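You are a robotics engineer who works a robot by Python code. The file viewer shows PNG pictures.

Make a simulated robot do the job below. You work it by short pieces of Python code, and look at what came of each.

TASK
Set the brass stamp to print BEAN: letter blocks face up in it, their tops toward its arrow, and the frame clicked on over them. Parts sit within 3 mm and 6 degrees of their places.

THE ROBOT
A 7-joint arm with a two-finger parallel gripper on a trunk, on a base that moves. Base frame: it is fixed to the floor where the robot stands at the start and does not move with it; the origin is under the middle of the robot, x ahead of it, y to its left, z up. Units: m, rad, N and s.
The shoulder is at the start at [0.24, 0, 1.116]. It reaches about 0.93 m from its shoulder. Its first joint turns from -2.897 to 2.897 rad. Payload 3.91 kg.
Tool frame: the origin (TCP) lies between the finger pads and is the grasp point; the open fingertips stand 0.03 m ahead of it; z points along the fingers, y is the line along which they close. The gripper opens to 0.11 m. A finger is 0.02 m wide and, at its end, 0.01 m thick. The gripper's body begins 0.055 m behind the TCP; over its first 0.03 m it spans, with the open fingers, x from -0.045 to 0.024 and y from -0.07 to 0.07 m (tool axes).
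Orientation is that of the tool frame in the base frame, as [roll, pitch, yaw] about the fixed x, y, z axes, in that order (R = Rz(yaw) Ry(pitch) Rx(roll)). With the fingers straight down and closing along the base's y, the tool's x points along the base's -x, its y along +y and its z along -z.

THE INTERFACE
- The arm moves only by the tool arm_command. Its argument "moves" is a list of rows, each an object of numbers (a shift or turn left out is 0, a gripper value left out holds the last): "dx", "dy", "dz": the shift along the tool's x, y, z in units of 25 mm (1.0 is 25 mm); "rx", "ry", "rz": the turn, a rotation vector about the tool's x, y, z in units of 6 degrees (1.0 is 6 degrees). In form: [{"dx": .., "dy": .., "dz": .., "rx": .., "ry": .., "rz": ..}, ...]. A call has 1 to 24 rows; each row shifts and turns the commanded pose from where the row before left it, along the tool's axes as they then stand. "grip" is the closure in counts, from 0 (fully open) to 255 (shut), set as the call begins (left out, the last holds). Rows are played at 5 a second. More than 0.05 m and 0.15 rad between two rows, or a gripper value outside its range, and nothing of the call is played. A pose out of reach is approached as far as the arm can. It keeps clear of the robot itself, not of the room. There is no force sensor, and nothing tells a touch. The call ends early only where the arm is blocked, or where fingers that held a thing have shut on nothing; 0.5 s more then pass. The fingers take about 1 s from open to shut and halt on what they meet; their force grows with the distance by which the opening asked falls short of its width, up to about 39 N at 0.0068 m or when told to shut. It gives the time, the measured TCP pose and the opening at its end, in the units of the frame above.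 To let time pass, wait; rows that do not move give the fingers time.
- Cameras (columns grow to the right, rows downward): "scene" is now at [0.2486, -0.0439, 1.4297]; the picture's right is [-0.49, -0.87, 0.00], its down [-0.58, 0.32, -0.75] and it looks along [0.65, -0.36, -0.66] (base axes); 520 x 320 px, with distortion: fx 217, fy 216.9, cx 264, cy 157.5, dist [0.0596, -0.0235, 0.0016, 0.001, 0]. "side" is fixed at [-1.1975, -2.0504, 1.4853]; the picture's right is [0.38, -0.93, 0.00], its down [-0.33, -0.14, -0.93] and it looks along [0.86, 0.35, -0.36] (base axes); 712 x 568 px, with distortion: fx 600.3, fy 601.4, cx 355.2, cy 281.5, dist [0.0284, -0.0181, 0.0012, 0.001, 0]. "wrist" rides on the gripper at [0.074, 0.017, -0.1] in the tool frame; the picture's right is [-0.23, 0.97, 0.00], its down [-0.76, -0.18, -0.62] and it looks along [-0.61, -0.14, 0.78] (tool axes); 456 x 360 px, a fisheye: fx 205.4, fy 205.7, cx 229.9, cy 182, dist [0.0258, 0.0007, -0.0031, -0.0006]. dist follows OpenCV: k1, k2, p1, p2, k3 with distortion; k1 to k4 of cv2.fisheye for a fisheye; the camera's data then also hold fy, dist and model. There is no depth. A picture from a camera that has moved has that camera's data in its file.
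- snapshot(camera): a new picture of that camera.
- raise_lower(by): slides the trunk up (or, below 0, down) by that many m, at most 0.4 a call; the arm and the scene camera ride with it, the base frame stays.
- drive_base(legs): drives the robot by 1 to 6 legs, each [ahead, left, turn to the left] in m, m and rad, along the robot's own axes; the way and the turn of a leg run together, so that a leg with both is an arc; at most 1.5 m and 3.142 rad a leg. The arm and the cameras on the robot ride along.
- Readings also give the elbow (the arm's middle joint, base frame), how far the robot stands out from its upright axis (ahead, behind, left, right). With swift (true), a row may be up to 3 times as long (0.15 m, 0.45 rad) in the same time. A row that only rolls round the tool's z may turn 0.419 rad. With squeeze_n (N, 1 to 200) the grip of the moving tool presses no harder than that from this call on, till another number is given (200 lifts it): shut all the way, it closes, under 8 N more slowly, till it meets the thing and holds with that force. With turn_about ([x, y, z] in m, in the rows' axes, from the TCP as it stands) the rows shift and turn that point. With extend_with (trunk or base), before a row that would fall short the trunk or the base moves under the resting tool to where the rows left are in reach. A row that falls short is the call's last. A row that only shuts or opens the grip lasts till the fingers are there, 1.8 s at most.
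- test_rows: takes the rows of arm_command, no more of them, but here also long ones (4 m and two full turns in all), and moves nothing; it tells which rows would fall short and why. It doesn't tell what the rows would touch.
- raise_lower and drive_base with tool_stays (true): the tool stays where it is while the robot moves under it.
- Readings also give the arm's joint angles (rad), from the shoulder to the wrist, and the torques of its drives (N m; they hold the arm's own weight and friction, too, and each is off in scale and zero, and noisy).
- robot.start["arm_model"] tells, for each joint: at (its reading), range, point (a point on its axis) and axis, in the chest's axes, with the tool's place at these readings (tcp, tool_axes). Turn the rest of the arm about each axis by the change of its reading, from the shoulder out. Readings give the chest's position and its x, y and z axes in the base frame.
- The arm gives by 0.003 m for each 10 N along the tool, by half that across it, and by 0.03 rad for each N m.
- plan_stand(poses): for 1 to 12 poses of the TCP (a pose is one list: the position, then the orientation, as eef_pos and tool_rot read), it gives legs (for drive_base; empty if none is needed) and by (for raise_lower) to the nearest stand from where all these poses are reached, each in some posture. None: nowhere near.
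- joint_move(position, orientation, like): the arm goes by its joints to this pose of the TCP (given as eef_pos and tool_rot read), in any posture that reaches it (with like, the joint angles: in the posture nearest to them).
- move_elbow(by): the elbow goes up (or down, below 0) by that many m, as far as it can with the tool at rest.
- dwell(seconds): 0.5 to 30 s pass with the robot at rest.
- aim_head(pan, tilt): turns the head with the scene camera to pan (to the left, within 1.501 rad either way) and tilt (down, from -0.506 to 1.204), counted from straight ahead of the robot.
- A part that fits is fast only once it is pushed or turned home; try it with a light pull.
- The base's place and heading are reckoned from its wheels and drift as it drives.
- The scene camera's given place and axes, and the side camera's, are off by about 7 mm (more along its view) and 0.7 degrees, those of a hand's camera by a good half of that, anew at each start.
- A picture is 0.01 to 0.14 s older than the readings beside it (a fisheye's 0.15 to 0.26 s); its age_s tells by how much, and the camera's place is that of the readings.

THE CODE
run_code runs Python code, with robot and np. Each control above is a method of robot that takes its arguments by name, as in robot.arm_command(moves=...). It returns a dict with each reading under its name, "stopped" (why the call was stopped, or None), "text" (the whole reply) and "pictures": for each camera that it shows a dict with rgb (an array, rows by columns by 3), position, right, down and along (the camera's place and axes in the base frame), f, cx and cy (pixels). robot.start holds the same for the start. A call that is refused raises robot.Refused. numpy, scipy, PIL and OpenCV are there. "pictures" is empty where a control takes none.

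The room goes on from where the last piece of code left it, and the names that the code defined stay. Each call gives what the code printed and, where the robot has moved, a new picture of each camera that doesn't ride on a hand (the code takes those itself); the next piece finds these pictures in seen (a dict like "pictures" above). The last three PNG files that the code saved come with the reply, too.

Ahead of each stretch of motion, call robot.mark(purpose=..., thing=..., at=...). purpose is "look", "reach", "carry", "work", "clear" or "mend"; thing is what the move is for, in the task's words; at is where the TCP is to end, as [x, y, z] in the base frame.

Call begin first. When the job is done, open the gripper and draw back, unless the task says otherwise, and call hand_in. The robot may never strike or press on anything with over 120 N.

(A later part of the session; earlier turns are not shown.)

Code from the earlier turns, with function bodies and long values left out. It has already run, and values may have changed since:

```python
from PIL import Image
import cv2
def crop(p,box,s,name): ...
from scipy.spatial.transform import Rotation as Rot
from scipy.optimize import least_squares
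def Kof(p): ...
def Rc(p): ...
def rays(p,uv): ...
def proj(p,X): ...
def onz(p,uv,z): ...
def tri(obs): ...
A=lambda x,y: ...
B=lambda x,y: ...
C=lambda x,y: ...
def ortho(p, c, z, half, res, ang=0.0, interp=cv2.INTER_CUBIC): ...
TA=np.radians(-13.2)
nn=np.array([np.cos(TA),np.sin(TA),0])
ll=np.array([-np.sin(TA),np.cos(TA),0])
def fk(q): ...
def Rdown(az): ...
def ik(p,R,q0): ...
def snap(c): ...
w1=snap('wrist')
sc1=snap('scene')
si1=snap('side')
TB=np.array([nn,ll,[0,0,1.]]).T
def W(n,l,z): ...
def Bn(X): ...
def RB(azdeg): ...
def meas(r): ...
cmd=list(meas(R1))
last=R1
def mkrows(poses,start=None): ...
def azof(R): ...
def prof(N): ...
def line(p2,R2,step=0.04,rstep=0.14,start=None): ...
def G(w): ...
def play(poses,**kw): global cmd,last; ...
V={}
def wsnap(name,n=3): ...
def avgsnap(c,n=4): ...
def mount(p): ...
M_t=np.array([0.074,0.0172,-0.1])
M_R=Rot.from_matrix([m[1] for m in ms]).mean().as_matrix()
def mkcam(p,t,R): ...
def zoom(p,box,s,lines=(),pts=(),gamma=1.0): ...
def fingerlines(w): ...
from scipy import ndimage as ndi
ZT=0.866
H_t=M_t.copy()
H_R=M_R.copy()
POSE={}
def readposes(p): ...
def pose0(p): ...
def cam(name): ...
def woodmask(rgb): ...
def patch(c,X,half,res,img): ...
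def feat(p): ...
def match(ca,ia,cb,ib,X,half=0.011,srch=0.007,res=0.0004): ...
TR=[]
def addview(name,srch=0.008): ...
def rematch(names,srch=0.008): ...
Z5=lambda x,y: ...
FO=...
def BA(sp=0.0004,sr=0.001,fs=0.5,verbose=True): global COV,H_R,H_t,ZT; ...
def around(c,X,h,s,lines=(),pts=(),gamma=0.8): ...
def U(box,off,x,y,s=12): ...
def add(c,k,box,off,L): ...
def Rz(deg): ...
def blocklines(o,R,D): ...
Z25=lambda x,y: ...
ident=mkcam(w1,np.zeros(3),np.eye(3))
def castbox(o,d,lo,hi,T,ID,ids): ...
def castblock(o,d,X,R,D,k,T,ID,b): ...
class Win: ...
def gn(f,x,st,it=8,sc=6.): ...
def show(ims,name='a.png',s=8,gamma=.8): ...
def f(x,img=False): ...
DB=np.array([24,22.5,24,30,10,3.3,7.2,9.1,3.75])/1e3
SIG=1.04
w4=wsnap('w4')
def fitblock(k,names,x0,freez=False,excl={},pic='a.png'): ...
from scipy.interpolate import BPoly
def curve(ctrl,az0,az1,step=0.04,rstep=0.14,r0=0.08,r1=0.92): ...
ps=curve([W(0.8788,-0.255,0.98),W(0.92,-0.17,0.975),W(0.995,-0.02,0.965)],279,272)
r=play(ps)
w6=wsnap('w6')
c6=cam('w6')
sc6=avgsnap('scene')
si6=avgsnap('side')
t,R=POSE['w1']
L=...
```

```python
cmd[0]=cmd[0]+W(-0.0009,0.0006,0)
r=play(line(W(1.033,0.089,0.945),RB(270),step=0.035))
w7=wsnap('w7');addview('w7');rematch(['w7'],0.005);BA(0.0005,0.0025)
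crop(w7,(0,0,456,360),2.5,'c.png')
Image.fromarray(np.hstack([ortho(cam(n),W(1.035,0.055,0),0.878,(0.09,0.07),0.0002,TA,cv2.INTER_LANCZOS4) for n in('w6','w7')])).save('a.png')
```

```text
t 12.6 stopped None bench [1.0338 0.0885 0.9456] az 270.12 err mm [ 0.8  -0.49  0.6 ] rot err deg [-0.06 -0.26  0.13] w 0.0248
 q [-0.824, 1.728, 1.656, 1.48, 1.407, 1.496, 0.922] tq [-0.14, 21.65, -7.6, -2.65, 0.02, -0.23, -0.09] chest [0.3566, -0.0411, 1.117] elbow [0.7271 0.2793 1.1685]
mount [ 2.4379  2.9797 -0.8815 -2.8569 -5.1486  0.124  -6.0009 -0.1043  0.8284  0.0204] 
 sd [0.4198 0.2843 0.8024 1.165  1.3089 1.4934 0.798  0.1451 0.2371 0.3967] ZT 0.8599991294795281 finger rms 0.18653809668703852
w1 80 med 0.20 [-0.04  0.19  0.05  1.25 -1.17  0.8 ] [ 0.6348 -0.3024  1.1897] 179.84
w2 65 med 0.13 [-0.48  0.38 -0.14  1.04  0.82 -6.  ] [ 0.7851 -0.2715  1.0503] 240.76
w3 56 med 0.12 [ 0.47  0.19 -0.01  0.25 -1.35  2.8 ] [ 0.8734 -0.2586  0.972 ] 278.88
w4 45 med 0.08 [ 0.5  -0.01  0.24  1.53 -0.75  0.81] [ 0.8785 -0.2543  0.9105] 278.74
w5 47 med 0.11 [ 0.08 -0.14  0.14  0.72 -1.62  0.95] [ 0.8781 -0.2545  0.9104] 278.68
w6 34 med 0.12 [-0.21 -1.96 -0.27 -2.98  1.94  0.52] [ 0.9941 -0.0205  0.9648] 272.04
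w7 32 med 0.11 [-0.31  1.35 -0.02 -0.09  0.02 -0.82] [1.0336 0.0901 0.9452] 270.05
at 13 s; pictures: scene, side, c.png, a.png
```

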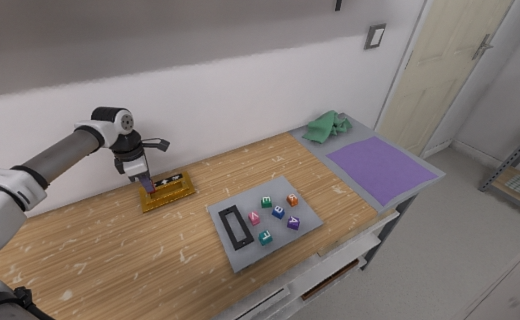

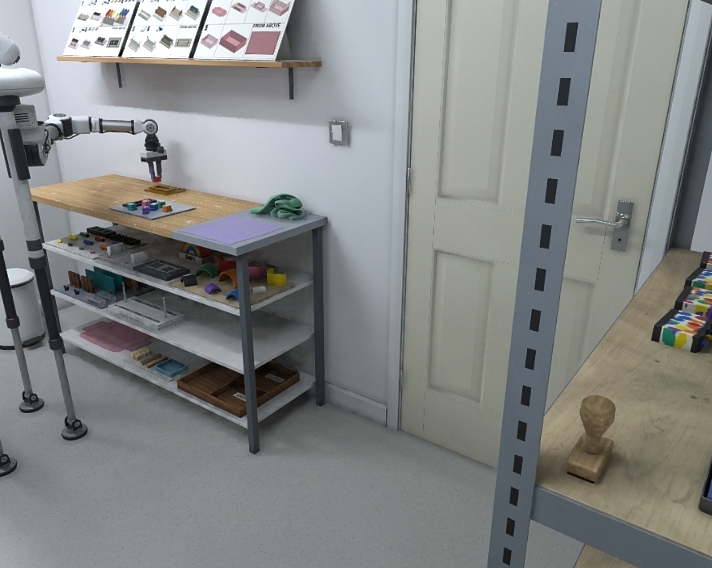

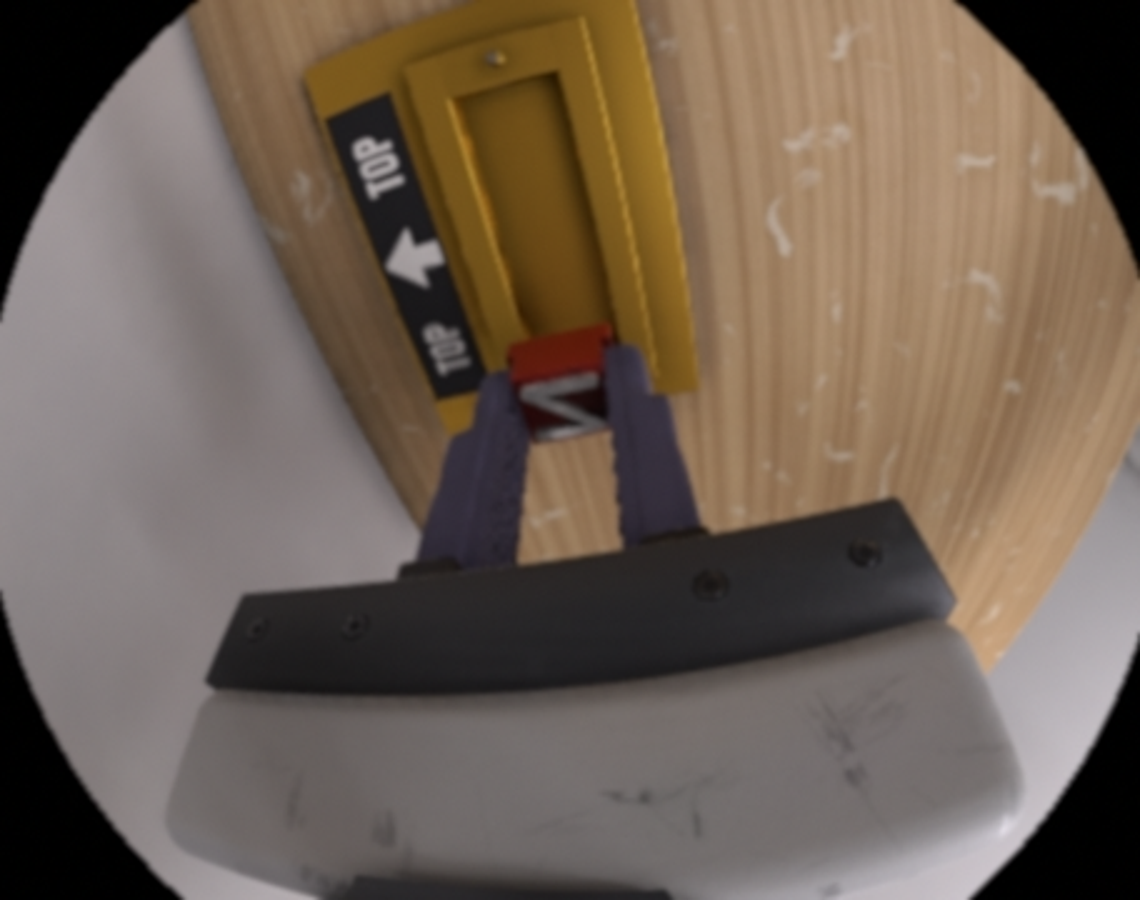

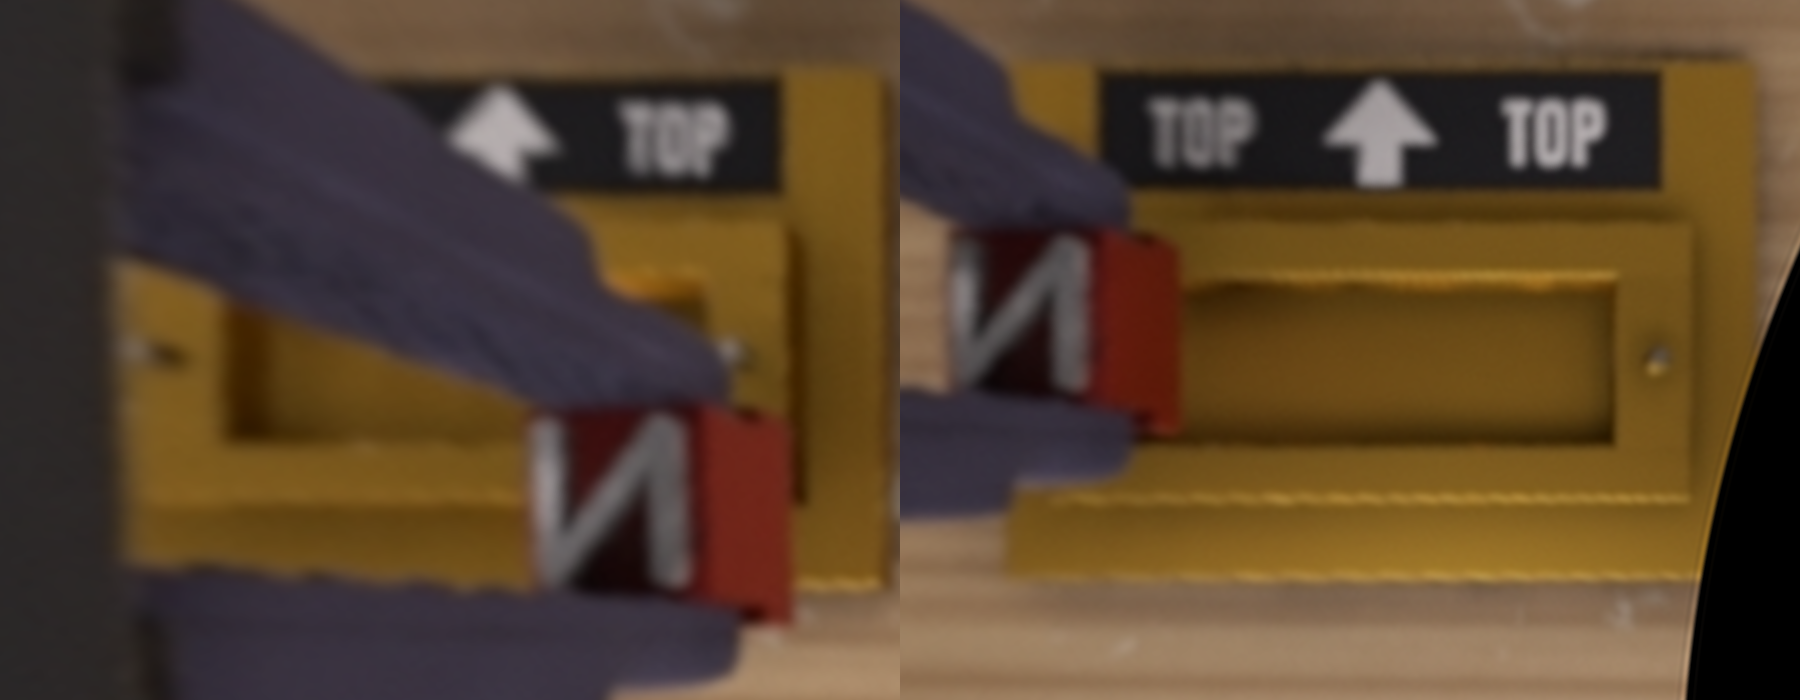

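```python
def resplot(names,name='a.png'):
    ims=[]
    for n in names:
        c=cam(n);im=cv2.resize(c['rgb'],None,fx=2,fy=2,interpolation=cv2.INTER_CUBIC)
        for t in TR:
            if n in t['obs'] and len(t['obs'])>1:
                u=t['obs'][n];e=proj(c,t['X'])[0]-u;a=tuple(int(v) for v in u*2+1);b=tuple(int(v) for v in u*2+1+e*60)
                cv2.circle(im,a,3,(0,255,0),1);cv2.line(im,a,b,(255,0,0),1)
        ims.append(im)
    if len(ims)%2:ims.append(ims[0]*0)
    Image.fromarray(np.vstack([np.hstack(ims[i:i+2]) for i in range(0,len(ims),2)])).save(name)
rematch(list(V),0.003);BA(0.0005,0.0025)
resplot(['w1','w2','w3','w4','w6','w7'])
for n in V:
    a,b=readposes(V[n]);rd=V[n]['read'];p,R,_=fk(np.array(rd['joint angles']));CA=np.array(rd['chest axes']).T;p=CA@p+rd['chest position'];R=CA@R
    print(n,Bn(a[0]),Bn(b[0]-a[0])*1e3,Bn(p-a[0])*1e3,'|',Bn(POSE[n][0]-a[0])*1e3,'| rot',*[np.round(Bn(Rot.from_matrix(X@a[1].T).as_rotvec())*1e3,1) for X in(b[1],R,POSE[n][1])])
```

```text
mount [ 2.5921  3.107  -1.1483 -2.3549 -5.0525  0.3594 -5.9373 -0.0822  0.9126  0.0261] 
 sd [0.4131 0.276  0.7975 1.1113 1.2654 1.4638 0.7953 0.1452 0.2354 0.3967] ZT 0.8600626731567083 finger rms 0.1883238952690503
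w1 82 med 0.21 [-0.06  0.31  0.    1.07 -1.38  0.47] [ 0.6348 -0.3022  1.1897] 179.82
w2 66 med 0.12 [-0.53  0.22 -0.09  2.08  0.67 -6.05] [ 0.7851 -0.2717  1.0504] 240.76
w3 55 med 0.11 [ 0.48  0.17 -0.02  0.49 -1.32  2.62] [ 0.8734 -0.2586  0.9719] 278.87
w4 44 med 0.07 [ 0.58  0.05  0.15  1.42 -0.74  0.27] [ 0.8786 -0.2543  0.9104] 278.71
w5 44 med 0.07 [ 0.15 -0.08  0.04  0.52 -1.51  0.59] [ 0.8781 -0.2544  0.9103] 278.66
w6 37 med 0.13 [-0.26 -2.1  -0.12 -3.7   1.84  1.05] [ 0.9941 -0.0206  0.9649] 272.07
w7 32 med 0.10 [-0.35  1.42  0.04 -0.71 -0.39  0.06] [1.0335 0.0902 0.9453] 270.10
w1 [ 0.6346 -0.3034  1.1894] [0.7198 1.7714 0.556 ] [0.3847 0.1703 0.6136] | [0.226  1.1757 0.2795] | rot [-1.  -1.3 -0.9] [-0.3 -1.4  1.1] [ 0.9 -1.8  0. ]
w2 [ 0.7862 -0.2716  1.0506] [-1.0206 -0.3144 -0.3009] [-0.7497 -0.9458 -0.0542] | [-1.0767 -0.0619 -0.2427] | rot [-1.2  0.9  1.1] [-2.   1.7  1.3] [ 1.3  1.6 -5.5]
w3 [ 0.8728 -0.2594  0.9721] [ 0.3789  1.0697 -0.286 ] [ 0.1378 -1.0582  0.5035] | [ 0.6135  0.8139 -0.1618] | rot [0.9 0.9 0. ] [-0.8  1.5  3.2] [ 1.3 -0.7  2.6]
w4 [ 0.8782 -0.2547  0.9105] [-0.2078  0.5026 -0.4493] [ 0.3129 -1.2654  0.4886] | [ 0.4461  0.4299 -0.0759] | rot [ 0.1  0.3 -0.9] [ 0.1 -0.1  2.2] [ 1.6 -0.2 -0.2]
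w5 [ 0.878  -0.2546  0.9105] [-0.1691  0.4791 -0.4649] [ 0.1893 -1.6914  1.0468] | [ 0.0782  0.1946 -0.1925] | rot [-0.1  0.2  0.8] [-1.2 -1.9  2.3] [ 0.8 -1.2  1. ]
w6 [ 0.993  -0.019   0.9642] [1.853  0.8915 1.634 ] [ 1.776  -0.4437  1.3373] | [ 1.1559 -1.6554  0.6967] | rot [-1.3  0.6 -2.1] [-1.7  0.5  0.3] [-4.7  1.2  0. ]
w7 [1.0338 0.0885 0.9456] [ 0.713   0.7776 -0.6761] [-0.0019  0.141   0.552 ] | [-0.3094  1.6921 -0.2968] | rot [-2.1  1.6 -0.9] [-1.3 -0.1  0.6] [-1.6  0.3 -0.4]
at 13 s; pictures: none, as the robot has not moved
```

View /workdir/runs/start0/a.png

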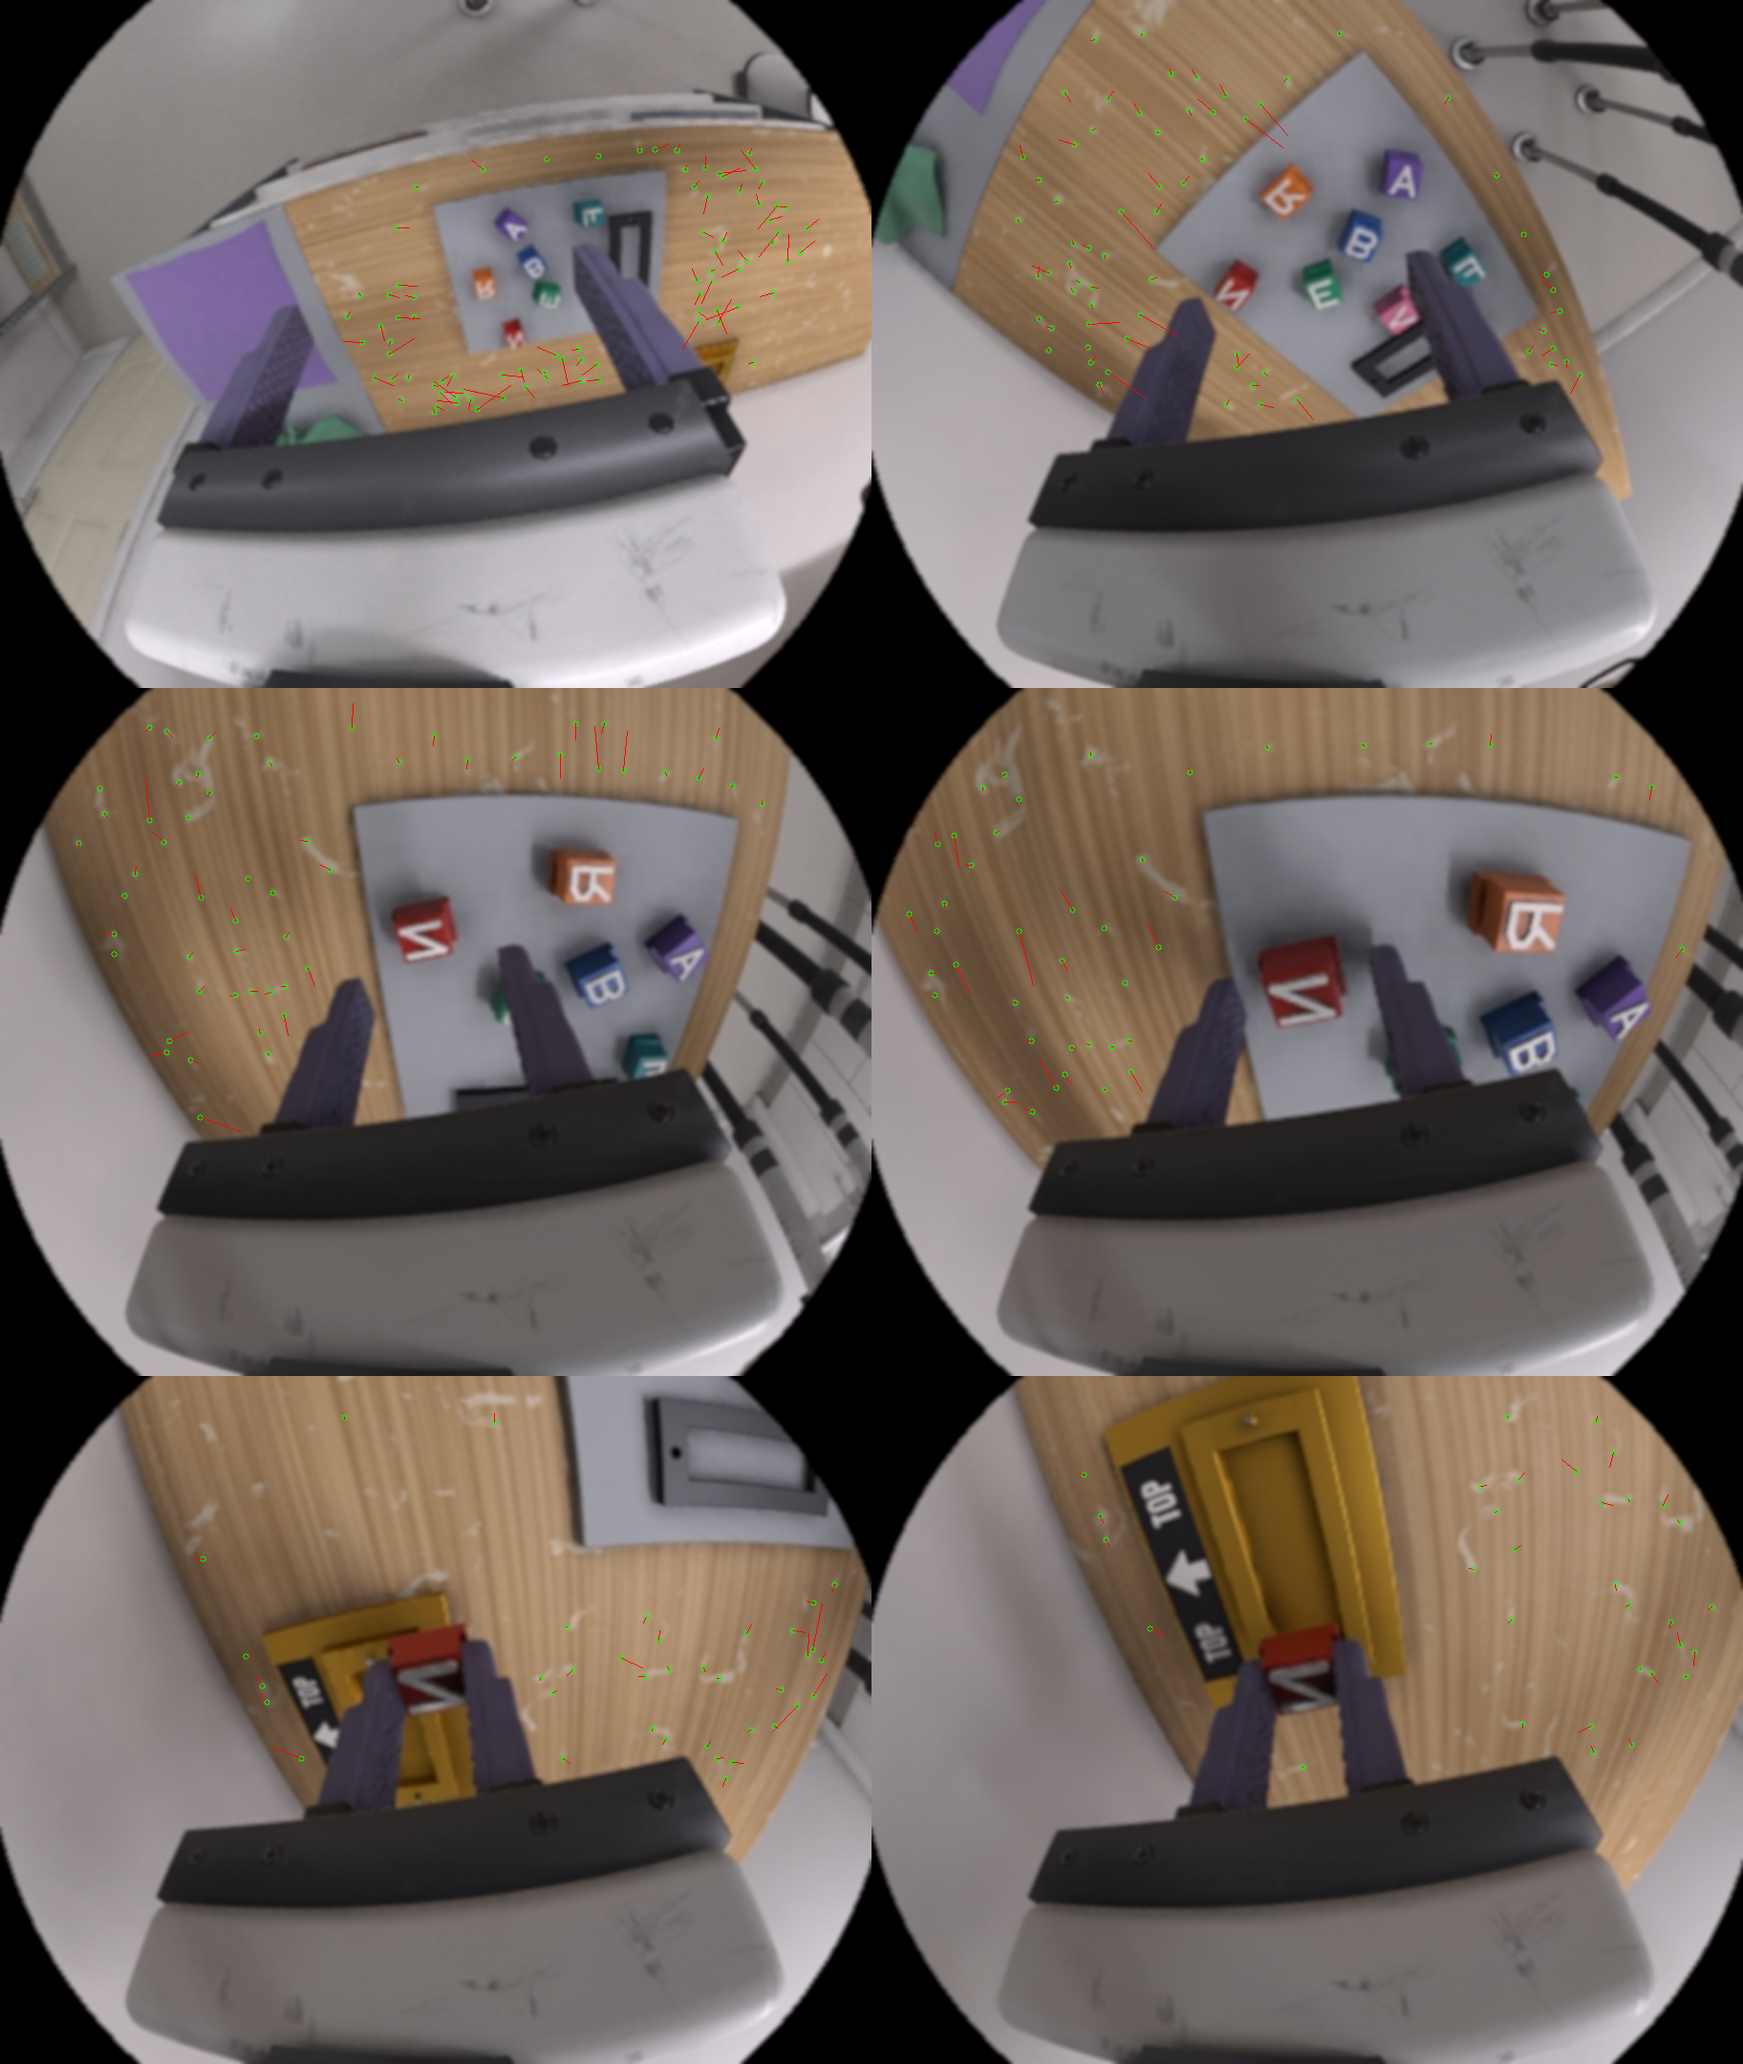

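```python
q=avgsnap('wrist',3);print(q['age_s'],w7['age_s'],q['position'],w7['position'])
g=lambda p:cv2.cvtColor(p['rgb'],cv2.COLOR_RGB2GRAY).astype(np.float32)[10:130,120:400]
def shift(a,b):
    return cv2.findTransformECC(a,b,np.eye(2,3,dtype=np.float32),cv2.MOTION_TRANSLATION,(3,100,1e-7))[1][:,2]
print(shift(g(w7),g(q)))
def woodmask(rgb):
    h=cv2.cvtColor(cv2.GaussianBlur(rgb,(0,0),.7),cv2.COLOR_RGB2HSV).astype(int)
    m=(h[...,0]>=8)&(h[...,0]<=24)&(h[...,1]>22)&(h[...,1]<150)&(h[...,2]>60)
    return ndi.binary_erosion(ndi.binary_closing(m,iterations=1),iterations=4)
for p in V.values():p.pop('ft',None)
def addview(name):
    c=cam(name);ft,mk=feat(V[name]);cen=W(0.88,-0.12,ZT);res=0.0008
    o=patch(c,cen,(0.45,0.26),res,ft);m=patch(c,cen,(0.45,0.26),res,mk)>.9
    m=ndi.minimum_filter(m,29);o=cv2.GaussianBlur(o,(0,0),1.2);gy,gx=np.gradient(o);B_=lambda a:cv2.GaussianBlur(a,(0,0),6)
    a,b,d=B_(gx*gx),B_(gx*gy),B_(gy*gy);rt=np.sqrt((a-d)**2/4+b*b);e=((a+d)/2-rt)*m;e2=(a+d)/2+rt
    pk=np.argwhere((e==ndi.maximum_filter(e,15))&(e>1.5e-5)&(e>0.15*e2))
    for v,u in pk:
        X=cen-(u-o.shape[1]/2)*res*ll-(v-o.shape[0]/2)*res*nn
        d=X-c['position']
        if -d[2]/np.linalg.norm(d)<0.5: continue
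        if all(np.linalg.norm(X-t['X'])>0.01 for t in TR): TR.append(dict(X=X,ref=name,obs={name:proj(c,X)[0]},kind='t'))
TR=[]
for n in('w7','w6','w3','w2','w4'):addview(n)
rematch(list(V),0.004);print(len(TR));BA(0.0005,0.0025);BA(0.002,0.005)
resplot(['w1','w3','w6','w7'])
```

```text
0.192 0.192 [ 0.9938 -0.2171  1.0451] [ 0.9938 -0.2171  1.0451]
[-0.0003  0.0038]
166
mount [ 2.9929  3.1246 -1.2596 -1.55   -6.5685 -1.0407 -6.4601 -0.0366  0.986   0.0327] 
 sd [0.3984 0.2663 0.7861 1.0781 1.2282 1.4164 0.785  0.1451 0.2309 0.3967] ZT 0.8595399296184811 finger rms 0.1922180947447564
w1 76 med 0.23 [-0.32  0.24 -0.15  1.33 -0.66  0.97] [ 0.6345 -0.3024  1.1895] 179.85
w2 66 med 0.14 [-0.66  0.34 -0.47  1.19  0.97 -5.27] [ 0.785  -0.2716  1.05  ] 240.80
w3 58 med 0.09 [ 0.54  0.2   0.02  1.23 -2.04  3.58] [ 0.8735 -0.2586  0.972 ] 278.93
w4 36 med 0.06 [ 0.71  0.11  0.09  2.38 -1.04  1.61] [ 0.8787 -0.2542  0.9104] 278.79
w5 36 med 0.06 [ 0.3   0.   -0.01  1.68 -1.54  1.98] [ 0.8783 -0.2543  0.9103] 278.74
w6 35 med 0.06 [-0.44 -2.33  0.25 -5.24  1.45 -0.65] [ 0.994  -0.0209  0.9653] 271.98
w7 29 med 0.15 [-0.13  1.43  0.26 -0.31  0.16 -1.86] [1.0337 0.0903 0.9455] 269.99
mount [ 1.9277  2.9912  0.1755 -1.1429 -5.7261 -0.8582 -7.7592 -0.1628  0.5363 -0.0031] 
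 sd [0.5569 0.3975 0.9371 1.8365 1.9946 2.4211 1.4227 0.1505 0.275  0.3968] ZT 0.858240848278322 finger rms 0.20509773714107857
w1 76 med 0.21 [-1.02  1.49 -1.04  0.66 -3.73  0.91] [ 0.6336 -0.3013  1.1886] 179.84
w2 66 med 0.11 [-0.89  0.66 -0.66  0.77  0.   -5.69] [ 0.7847 -0.2714  1.0498] 240.78
w3 58 med 0.09 [ 1.01 -0.07  0.07  1.32 -1.39  3.11] [ 0.874  -0.2588  0.972 ] 278.90
w4 36 med 0.06 [ 1.18 -0.26  0.22  3.27 -0.22  1.14] [ 0.8793 -0.2544  0.9105] 278.76
w5 36 med 0.06 [ 0.76 -0.36  0.11  2.42 -0.81  1.51] [ 0.8788 -0.2546  0.9104] 278.71
w6 35 med 0.07 [-0.83 -3.16  0.64 -3.08 -0.84 -0.04] [ 0.9938 -0.0218  0.9657] 272.01
w7 29 med 0.14 [-0.21  1.69  0.65 -4.72  0.29  1.09] [1.0336 0.0905 0.9459] 270.16
at 13 s; pictures: a.png
```

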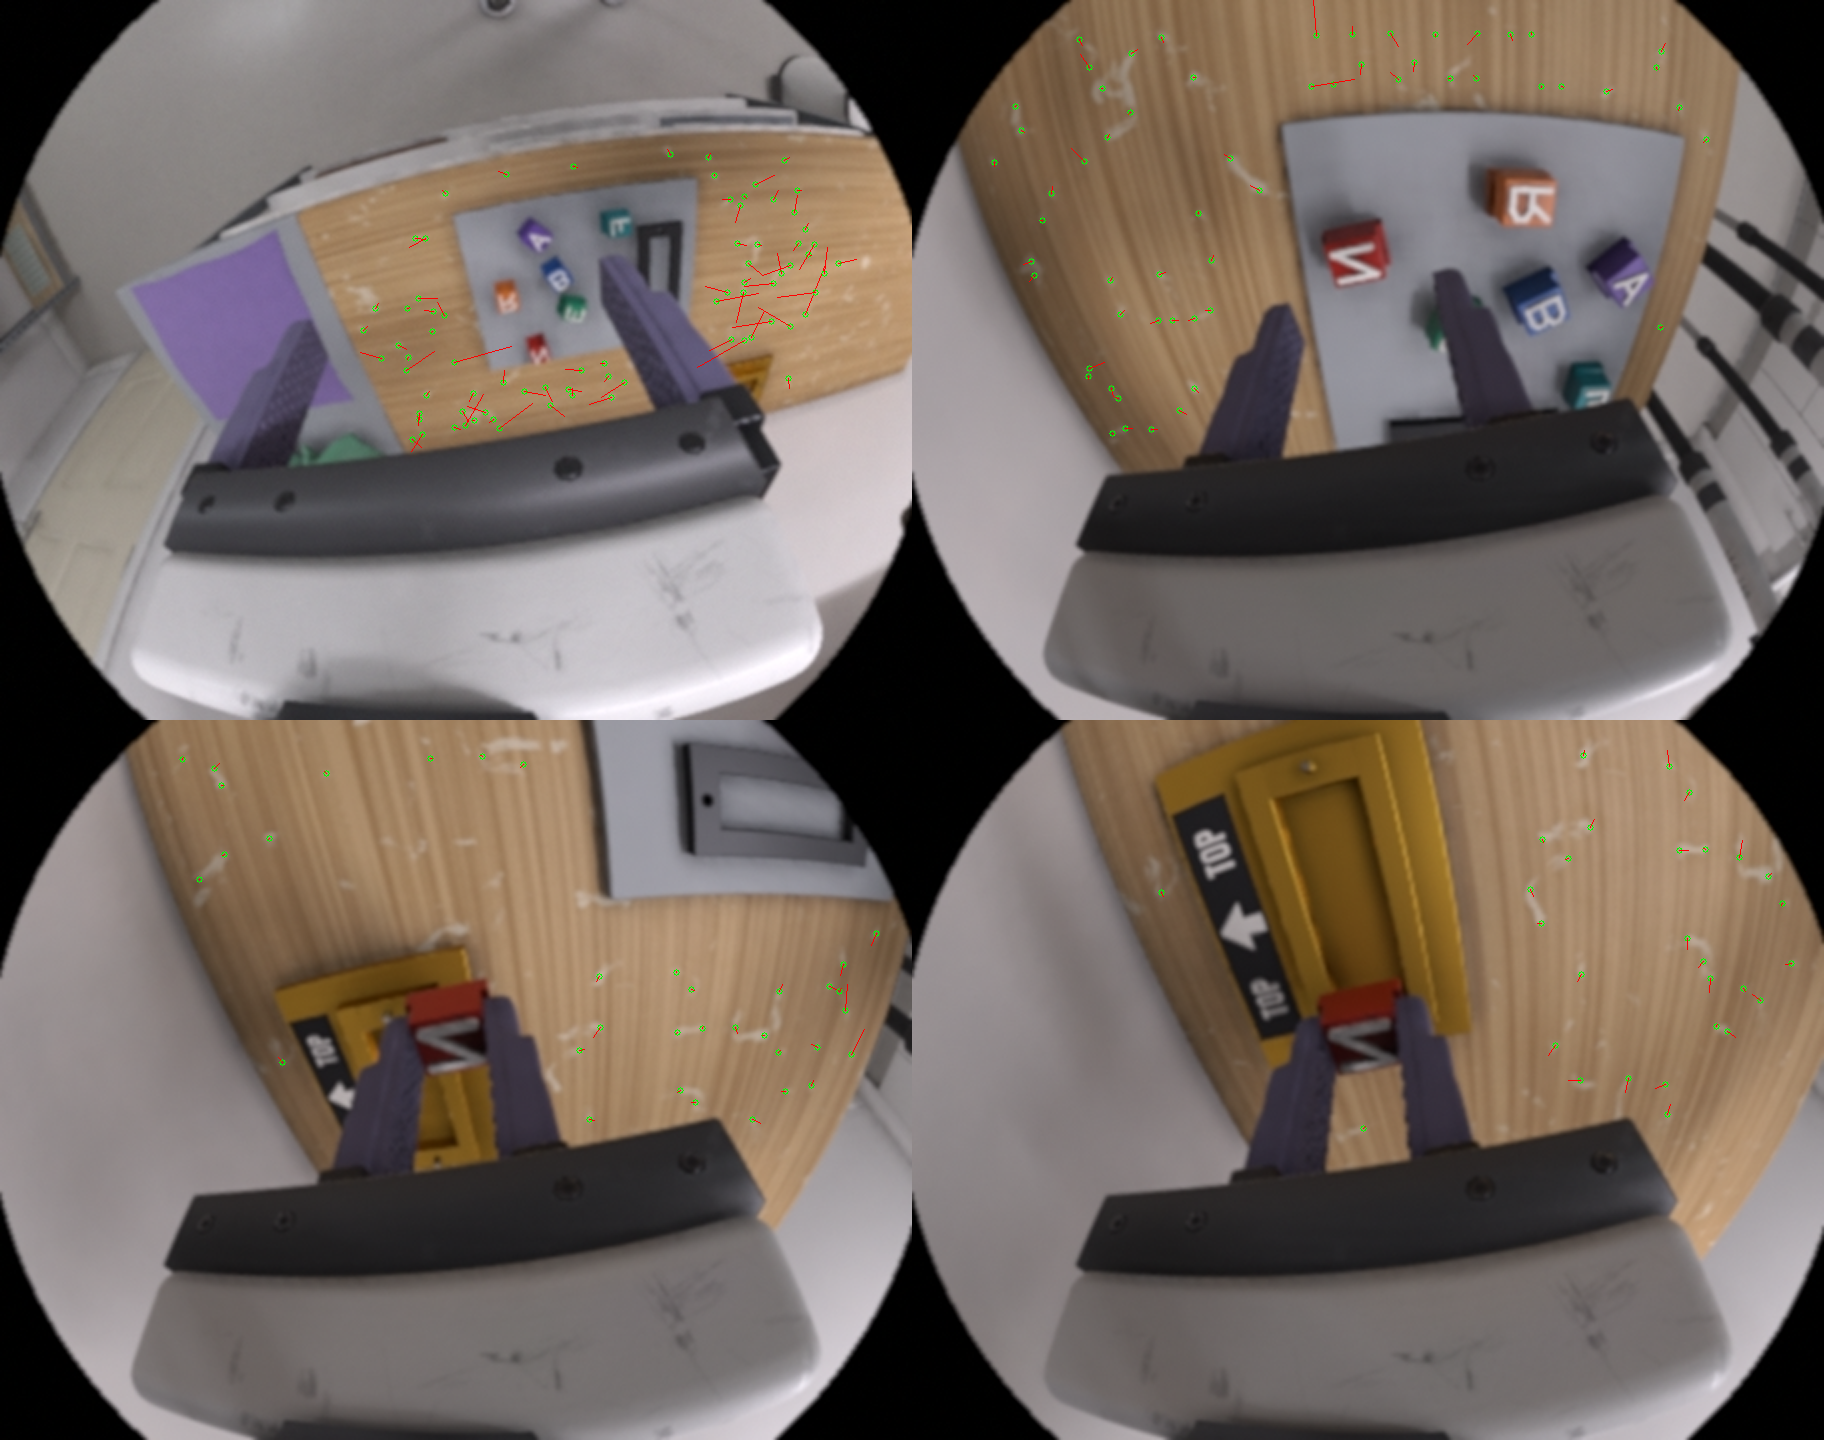

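```python
r=robot.dwell(seconds=0.5);print(r['time_s'],Bn(r['eef_pos']),r['tool_rot'],r['joint angles']);print(last['eef_pos'],last['tool_rot'])
q=avgsnap('wrist',3);print(q['age_s'],q['position'],w7['position']);print(shift(g(w7),g(q)))
print({n:V[n]['age_s'] for n in V})
```

```text
13.1 [1.0338 0.0883 0.9455] [-3.137, -0.001, -1.799] [-0.824, 1.728, 1.656, 1.482, 1.407, 1.496, 0.922]
[1.0267, -0.1499, 0.9456] [-3.137, -0.001, -1.799]
0.205 [ 0.9939 -0.2173  1.0451] [ 0.9938 -0.2171  1.0451]
[0.3786 0.6949]
{'w1': 0.21, 'w2': 0.201, 'w3': 0.209, 'w4': 0.182, 'w5': 0.207, 'w6': 0.184, 'w7': 0.192}
at 13 s; pictures: scene, side
```

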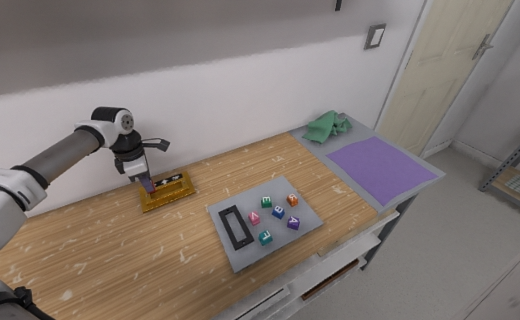

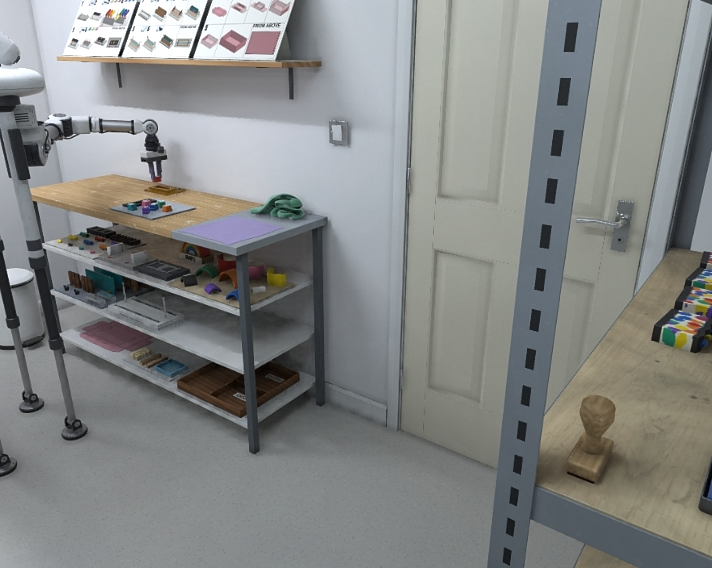

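```python
last=r;w8=wsnap('w8')
LO={'w1':1.5,'w2':3,'w3':2,'w4':1.5,'w6':8,'w7':4}
def BA(sp=0.0005,sr=0.0012,fs=0.5,verbose=True):
    global H_t,H_R,ZT,COV
    names=list(V);P0=[pose0(V[n]) for n in names];T=[t for t in TR if len(t['obs'])>1]
    idx={n:[i for i,t in enumerate(T) if n in t['obs']] for n in names}
    UV={n:np.array([T[i]['obs'][n] for i in idx[n]]).reshape(-1,2) for n in names}
    DR={n:rays(ident,UV[n]) if len(idx[n]) else np.zeros((0,3)) for n in names}
    lo=np.array([LO.get(n,1) for n in names])[:,None];free=np.array([t['kind']!='t' for t in T])
    def unpack(x):
        ht=M_t+x[:3];hR=Rot.from_rotvec(x[3:6]).as_matrix()@M_R;y=x[10:].reshape(-1,6);Rs=Rot.from_rotvec(y[:,3:]).as_matrix()
        return ht,hR,[(P0[i][0]+y[i,:3],Rs[i]@P0[i][1]) for i in range(len(names))]
    def f(x,full=False):
        ht,hR,ps=unpack(x);z=0.86+x[6];A_=np.zeros((len(T),3,3));b=np.zeros((len(T),3));cs=[]
        for n,(t,R) in zip(names,ps):
            o=t+R@ht;d=DR[n]@(R@hR).T;k=(z-o[2])/d[:,2];Mx=(np.eye(3)-d[:,:,None]*d[:,None,:])/k[:,None,None]**2;A_[idx[n]]+=Mx;b[idx[n]]+=Mx@o;cs.append(mkcam(w1,o,R@hR))
        wz=np.where(free,1e-3,1e7);A_[:,2,2]+=wz;b[:,2]+=wz*z;X=np.linalg.solve(A_,b[...,None])[...,0]
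        E=[(proj(c,X[idx[n]])-UV[n]) for n,c in zip(names,cs)]
        ch=mkcam(w1,ht,hR);ef=proj(ch,[[s*(0.0095+x[7]),w/2+np.sign(w)*x[8],0.03+x[9]] for s,w,_ in FO])-[u for _,_,u in FO]
        if full:return X,E,ef
        e=np.vstack(E).ravel()/0.2;e=np.sign(e)*np.sqrt(2*np.log1p(e*e/2))
        pr=x[10:].reshape(-1,6)/([sp]*3+[sr]*3)/lo
        return np.r_[e,ef.ravel()/fs,pr.ravel(),x[:3]/0.003,x[3:6]/0.006,x[7]/0.0007,x[8]/0.0004,x[9]/0.0004]
    s=least_squares(f,np.zeros(10+6*len(names)),x_scale=1e-3,ftol=1e-5);x=s.x;COV=np.linalg.inv(s.jac.T@s.jac)
    H_t,H_R,ps=unpack(x);ZT=0.86+x[6]
    for n,p in zip(names,ps):POSE[n]=p
    X,E,ef=f(x,True)
    for t,Xi in zip(T,X):t['X']=Xi
    print('mount',x[:10]*1e3,'\n sd',np.sqrt(np.diag(COV))[:10]*1e3,'ZT',ZT,'finger rms',ef.std())
    if verbose:
        for i,n in enumerate(names):print(n,len(idx[n]),'med %.2f'%np.median(np.linalg.norm(E[i],axis=1)) if len(idx[n]) else '',np.round(x[10+6*i:16+6*i]*1e3,2),Bn(ps[i][0]),'%.2f'%azof(ps[i][1]))
rematch(['w8'],0.004)
gray=lambda n:cv2.cvtColor(V[n]['rgb'],cv2.COLOR_RGB2GRAY).astype(np.float32)
def addfree(ref,uv,z,others,half=0.008,kind='s'):
    ca=cam(ref);X=onz(ca,[uv],z)[0];t=dict(X=X,ref=ref,obs={ref:np.array(uv)},kind=kind,half=half)
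    for n in others:
        u,s=match(ca,gray(ref),cam(n),gray(n),X,half=half,srch=0.005,res=0.0003)
        if s>0.9:t['obs'][n]=u
    TR.append(t);return t
FT=[addfree('w8',Z25(*u),0.868,o) for u,o in[((375,152),['w6','w7']),((385,185),['w6','w7']),((330,118),['w6','w7']),((388,95),['w6','w7']),((415,260),['w7']),((446,348),['w7'])]]
BA()
for t in FT:print(Bn(t['X']),list(t['obs']))
Image.fromarray(np.hstack([zoom(cam('w8'),(130,0,290,160),6,gamma=.8),zoom(cam('w6'),(130,105,250,225),8,gamma=.8)])).save('a.png')
```

```text
mount [ 2.5922  3.2024 -0.6965 -0.9355 -6.4372 -0.2692 -0.8904 -0.0886  0.8185  0.0125] 
 sd [0.4361 0.2512 0.816  0.9051 1.1188 1.4051 0.8679 0.1461 0.2421 0.3964] ZT 0.8591096022071762 finger rms 0.18461246920229507
w1 76 med 0.23 [-0.55  0.75 -0.66  1.29 -1.29  0.2 ] [ 0.6342 -0.3019  1.189 ] 179.80
w2 66 med 0.11 [-0.98  0.48 -0.75  0.39  0.99 -6.42] [ 0.7846 -0.2716  1.0497] 240.74
w3 58 med 0.09 [ 0.49 -0.02 -0.11 -0.   -0.92  2.34] [ 0.8735 -0.2588  0.9718] 278.85
w4 36 med 0.05 [ 0.63 -0.2   0.02  1.25 -0.02  0.33] [ 0.8787 -0.2545  0.9103] 278.71
w5 36 med 0.07 [ 0.22 -0.3  -0.08  0.49 -0.51  0.69] [ 0.8782 -0.2546  0.9102] 278.67
w6 39 med 0.08 [-0.94 -3.71  0.31 -3.12  0.26 -1.5 ] [ 0.9938 -0.0223  0.9653] 271.93
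w7 45 med 0.07 [-0.16  0.68  0.48 -2.5   0.81 -0.55] [1.0338 0.0895 0.9457] 270.07
w8 45 med 0.07 [-0.25  0.03  0.43 -1.15 -0.06 -0.75] [1.034  0.0887 0.9456] 270.06
[1.0823 0.0083 0.8688] ['w8', 'w6', 'w7']
[1.0826 0.0206 0.8697] ['w8', 'w6', 'w7']
[ 1.0935 -0.0093  0.8692] ['w8', 'w6', 'w7']
[ 1.0716 -0.0088  0.869 ] ['w8', 'w6', 'w7']
[1.0846 0.0517 0.8619] ['w8', 'w7']
[1.0861 0.0907 0.8612] ['w8', 'w7']
at 13 s; pictures: a.png
```

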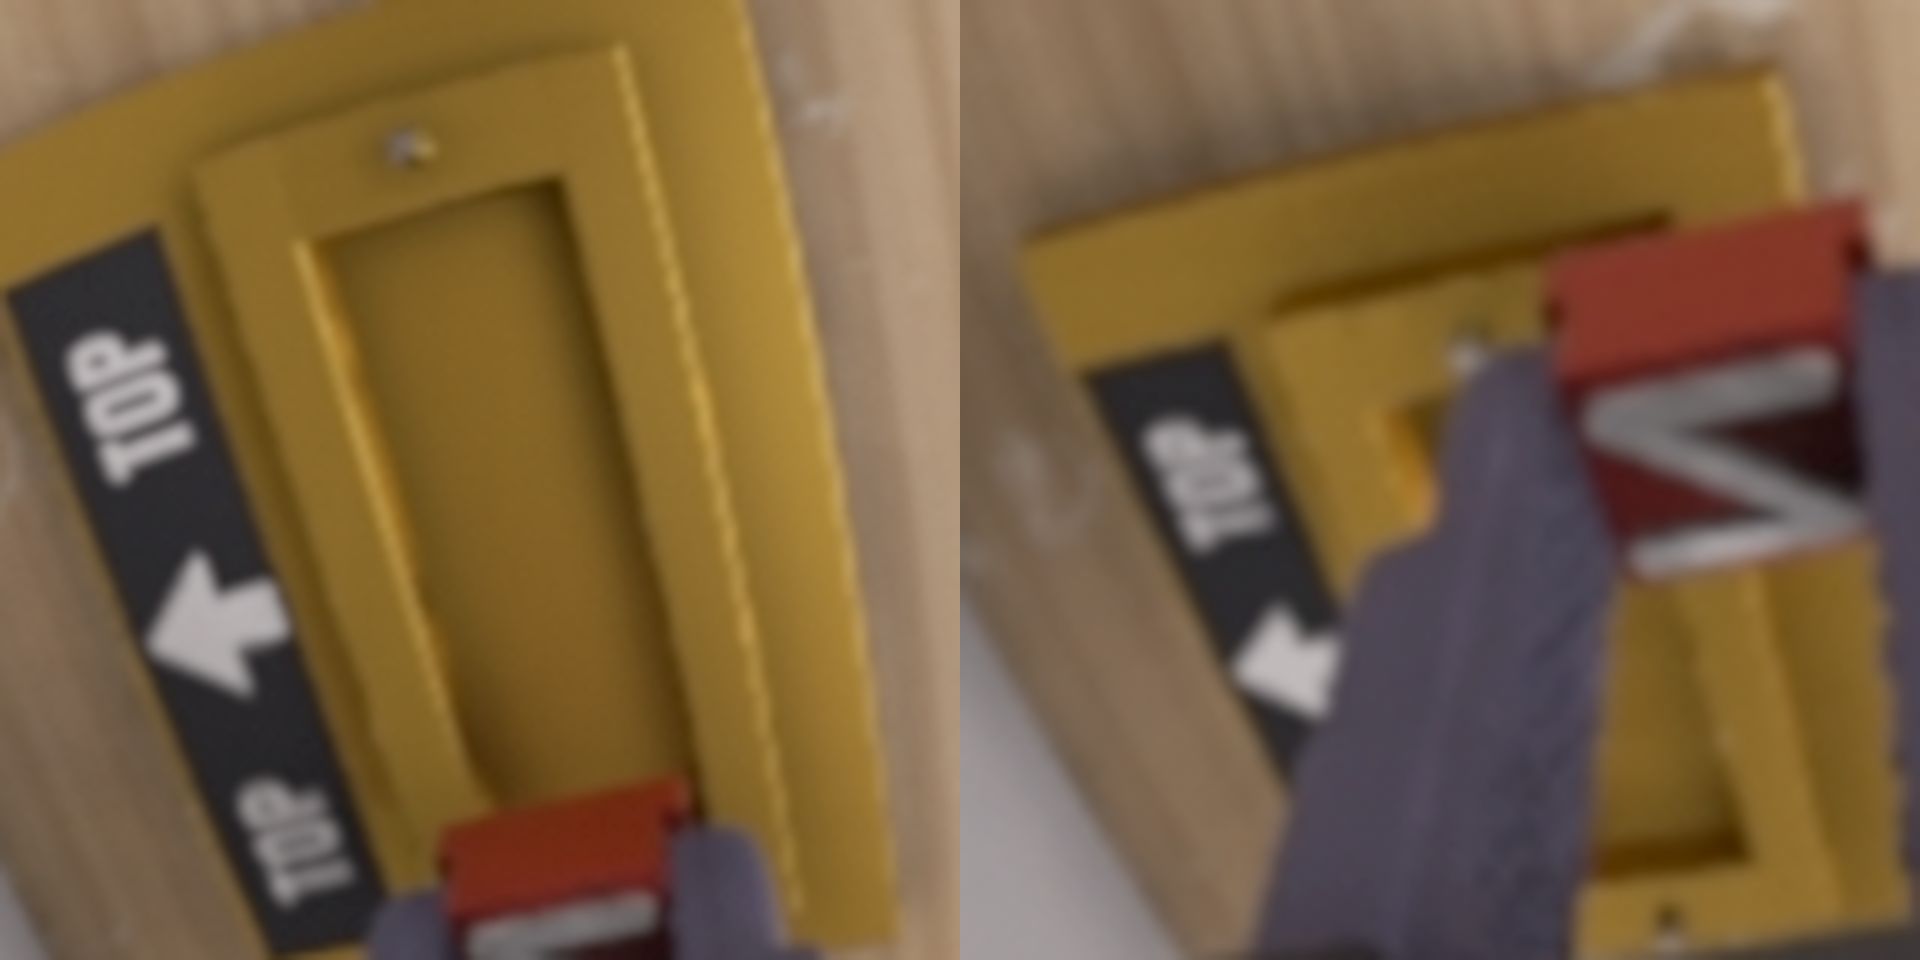

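```python
from PIL import ImageDraw
def profile(name,z,axis,rng_,oth,ch=None):
    c=cam(name) if isinstance(name,str) else name;s=np.arange(rng_[0],rng_[1],0.0001);o=np.linspace(*oth,30);S,O=np.meshgrid(s,o)
    P_=np.dstack([S,O,S*0+z] if axis=='n' else [O,S,S*0+z]).reshape(-1,3)@TB.T;uv=proj(c,P_)
    im=c['rgb'].astype(float)@(np.array(ch) if ch is not None else np.array([.4,.5,.1]))
    return s,ndi.map_coordinates(im,[uv[:,1],uv[:,0]],order=3).reshape(S.shape).mean(0)
def edges(s,v,thr=0.25):
    d=np.gradient(ndi.gaussian_filter1d(v,2));a=abs(d);i=np.where((a==ndi.maximum_filter1d(a,9))&(a>thr))[0]
    return [(round(float(s[k])*1e3,1),round(float(d[k]),1)) for k in i]
def plot(sets,name='a.png',w=1500,h=330):
    im=Image.new('RGB',(w,h*len(sets)),'white');dr=ImageDraw.Draw(im)
    for j,cs in enumerate(sets):
        x0=min(c[0][0] for c in cs);x1=max(c[0][-1] for c in cs);y0=min(c[1].min() for c in cs);y1=max(c[1].max() for c in cs)
        st=2 if x1-x0<0.09 else 5
        for m in range(int(np.ceil(x0*1e3/st))*st,int(x1*1e3),st):
            X=(m/1e3-x0)/(x1-x0)*w;dr.line([X,j*h,X,j*h+h-14],fill=(215,215,215));dr.text((X-10,j*h+h-13),str(m),fill='black')
        for c,col in zip(cs,['red','blue','green','black','orange']):dr.line([((a-x0)/(x1-x0)*w,j*h+h-20-(b-y0)/(y1-y0)*(h-30)) for a,b in zip(*c)],fill=col)
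    im.save(name)
z=0.879
S1=[profile('w8',z,'l',(-.03,.09),(1.021,1.028)),profile('w8',z,'l',(-.03,.09),(1.041,1.046)),profile('w6',z,'l',(-.03,.015),(1.0435,1.046)),profile('w6',z,'l',(.06,.12),(1.019,1.028))]
S2=[profile('w8',z,'n',(0.995,1.07),(.012,.035)),profile('w8',z,'n',(0.995,1.07),(.06,.085)),profile('w6',z,'n',(0.995,1.04),(.093,.098))]
for s_ in S1+S2:print(edges(*s_))
plot([S1,S2])
for n in('w8','w6'):print(n,'label',edges(*profile(n,0.8692,'l',(-.03,.135),(1.091,1.092)),0.6))
print('arrow',edges(*profile('w8',0.8692,'l',(.03,.07),(1.073,1.077)),0.6))
for a in(-.005,.03,.065,.105):print(a,edges(*profile('w8',0.8692,'n',(1.06,1.1),(a,a+.004)),0.6))
def fithand(k,name,x0=(0,0,44.2,0,0),D=None,pic='b.png',free=(0,1,3)):
    c=mkcam(V[name],H_t,H_R);R0=np.array([[0,-1,0],[-1,0,0],[0,0,-1.]]).T;x0=np.array(x0,float);free=list(free)
    w=Win(c,np.vstack(blocklines(x0[:3]/1e3,R0,DB[:5])),3)
    def f(y,img=False):
        x=x0.copy();x[free]=y[:len(free)];Dd=DB.copy()
        if D:Dd[D]=y[len(free):]/1e3
        def cast(o,d,T,ID):
            castblock(o,d,x[:3]/1e3,Rot.from_rotvec(np.radians([0,x[4],x[3]])).as_matrix()@R0,Dd,k,T,ID,1);h=Dd[0]/2;yy=x[1]/1e3
            castbox(o,d,[-.0094,yy+h,-.05],[.0094,yy+h+.009,.03],T,ID,[10,11,12]);castbox(o,d,[-.0094,yy-h-.009,-.05],[.0094,yy-h,.03],T,ID,[13,14,15])
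        return w.res(cast,SIG,img)
    y,e=gn(f,np.r_[x0[free],DB[D]*1e3 if D else []],np.r_[np.array([.2,.2,.3,.7,1])[free],[.3]*len(D or [])]);print('in hand',k,name,y,'res %.1f'%e)
    if pic:show([f(y,True)],pic,10)
    return y
fithand('N','w8',D=[0,1,2,3,4,5,6,7,8]);fithand('N','w5',D=[0,1,2,3,4,5,6,7,8],pic=None)
```

```text
[(-23.7, 4.1), (-17.7, -0.3), (-16.0, -0.5), (-13.5, 1.1), (1.2, -2.4), (3.0, 0.8), (5.3, 0.4), (87.4, -0.6)]
[(-29.8, 1.4), (-29.0, -0.7), (-16.3, -0.5), (-13.7, 1.1), (1.3, -1.9), (3.4, 0.3), (6.4, 0.3)]
[(-29.4, -0.3), (-18.1, -1.0), (-14.0, 1.8), (2.0, -1.1), (10.9, 0.3)]
[(89.2, -0.5), (98.2, 1.1), (119.2, -1.0)]
[(999.2, -0.3), (1000.5, -0.3), (1002.7, -0.3), (1004.9, 2.4), (1006.7, -2.1), (1016.2, -2.6), (1018.9, 0.7), (1020.5, 0.7), (1042.7, -0.3), (1044.3, -0.3), (1049.1, 2.2), (1051.2, -2.4), (1060.8, -1.5), (1064.0, 0.5), (1067.4, -2.0)]
[(999.2, -0.3), (1004.7, 1.9), (1006.8, -1.5), (1015.9, -1.9), (1019.0, 0.4), (1021.1, 0.5), (1040.3, -0.3), (1042.3, -0.3), (1049.2, 2.1), (1051.6, -0.6), (1060.8, -1.0), (1064.2, 0.3), (1067.4, -1.8)]
[(1004.5, 0.8), (1016.7, -1.4)]
w8 label [(-8.9, -2.9), (47.7, 3.1), (53.0, -3.1), (109.9, 2.1), (127.2, -1.4)]
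w6 label [(-29.5, 1.3), (-8.7, -2.0), (25.6, -0.7), (46.9, 2.6), (53.4, -2.1)]
arrow [(45.7, 4.9), (55.0, -4.5)]
-0.005 [(1063.7, -1.4), (1067.4, 0.7), (1070.5, -2.3), (1095.5, 2.2), (1098.1, -0.7), (1099.7, 0.7)]
0.03 [(1063.6, -1.4), (1070.5, -1.8), (1095.6, 2.1)]
0.065 [(1063.2, -1.3), (1070.6, -1.8), (1095.4, 1.7)]
0.105 [(1075.4, -0.7), (1095.4, 1.8)]
in hand N w8 [-0.2739 -0.3268  1.2022 26.1174 20.8944 24.3916 31.7992  7.0429  2.3578  7.9702  8.9073  4.0086] res 6.7
in hand N w5 [ 1.9152 -0.1011 -1.2866 26.0993 17.803  25.9365 31.8746  4.0206  3.4668  7.2106  8.8507  3.3594] res 7.5
at 13 s; pictures: a.png, b.png
```

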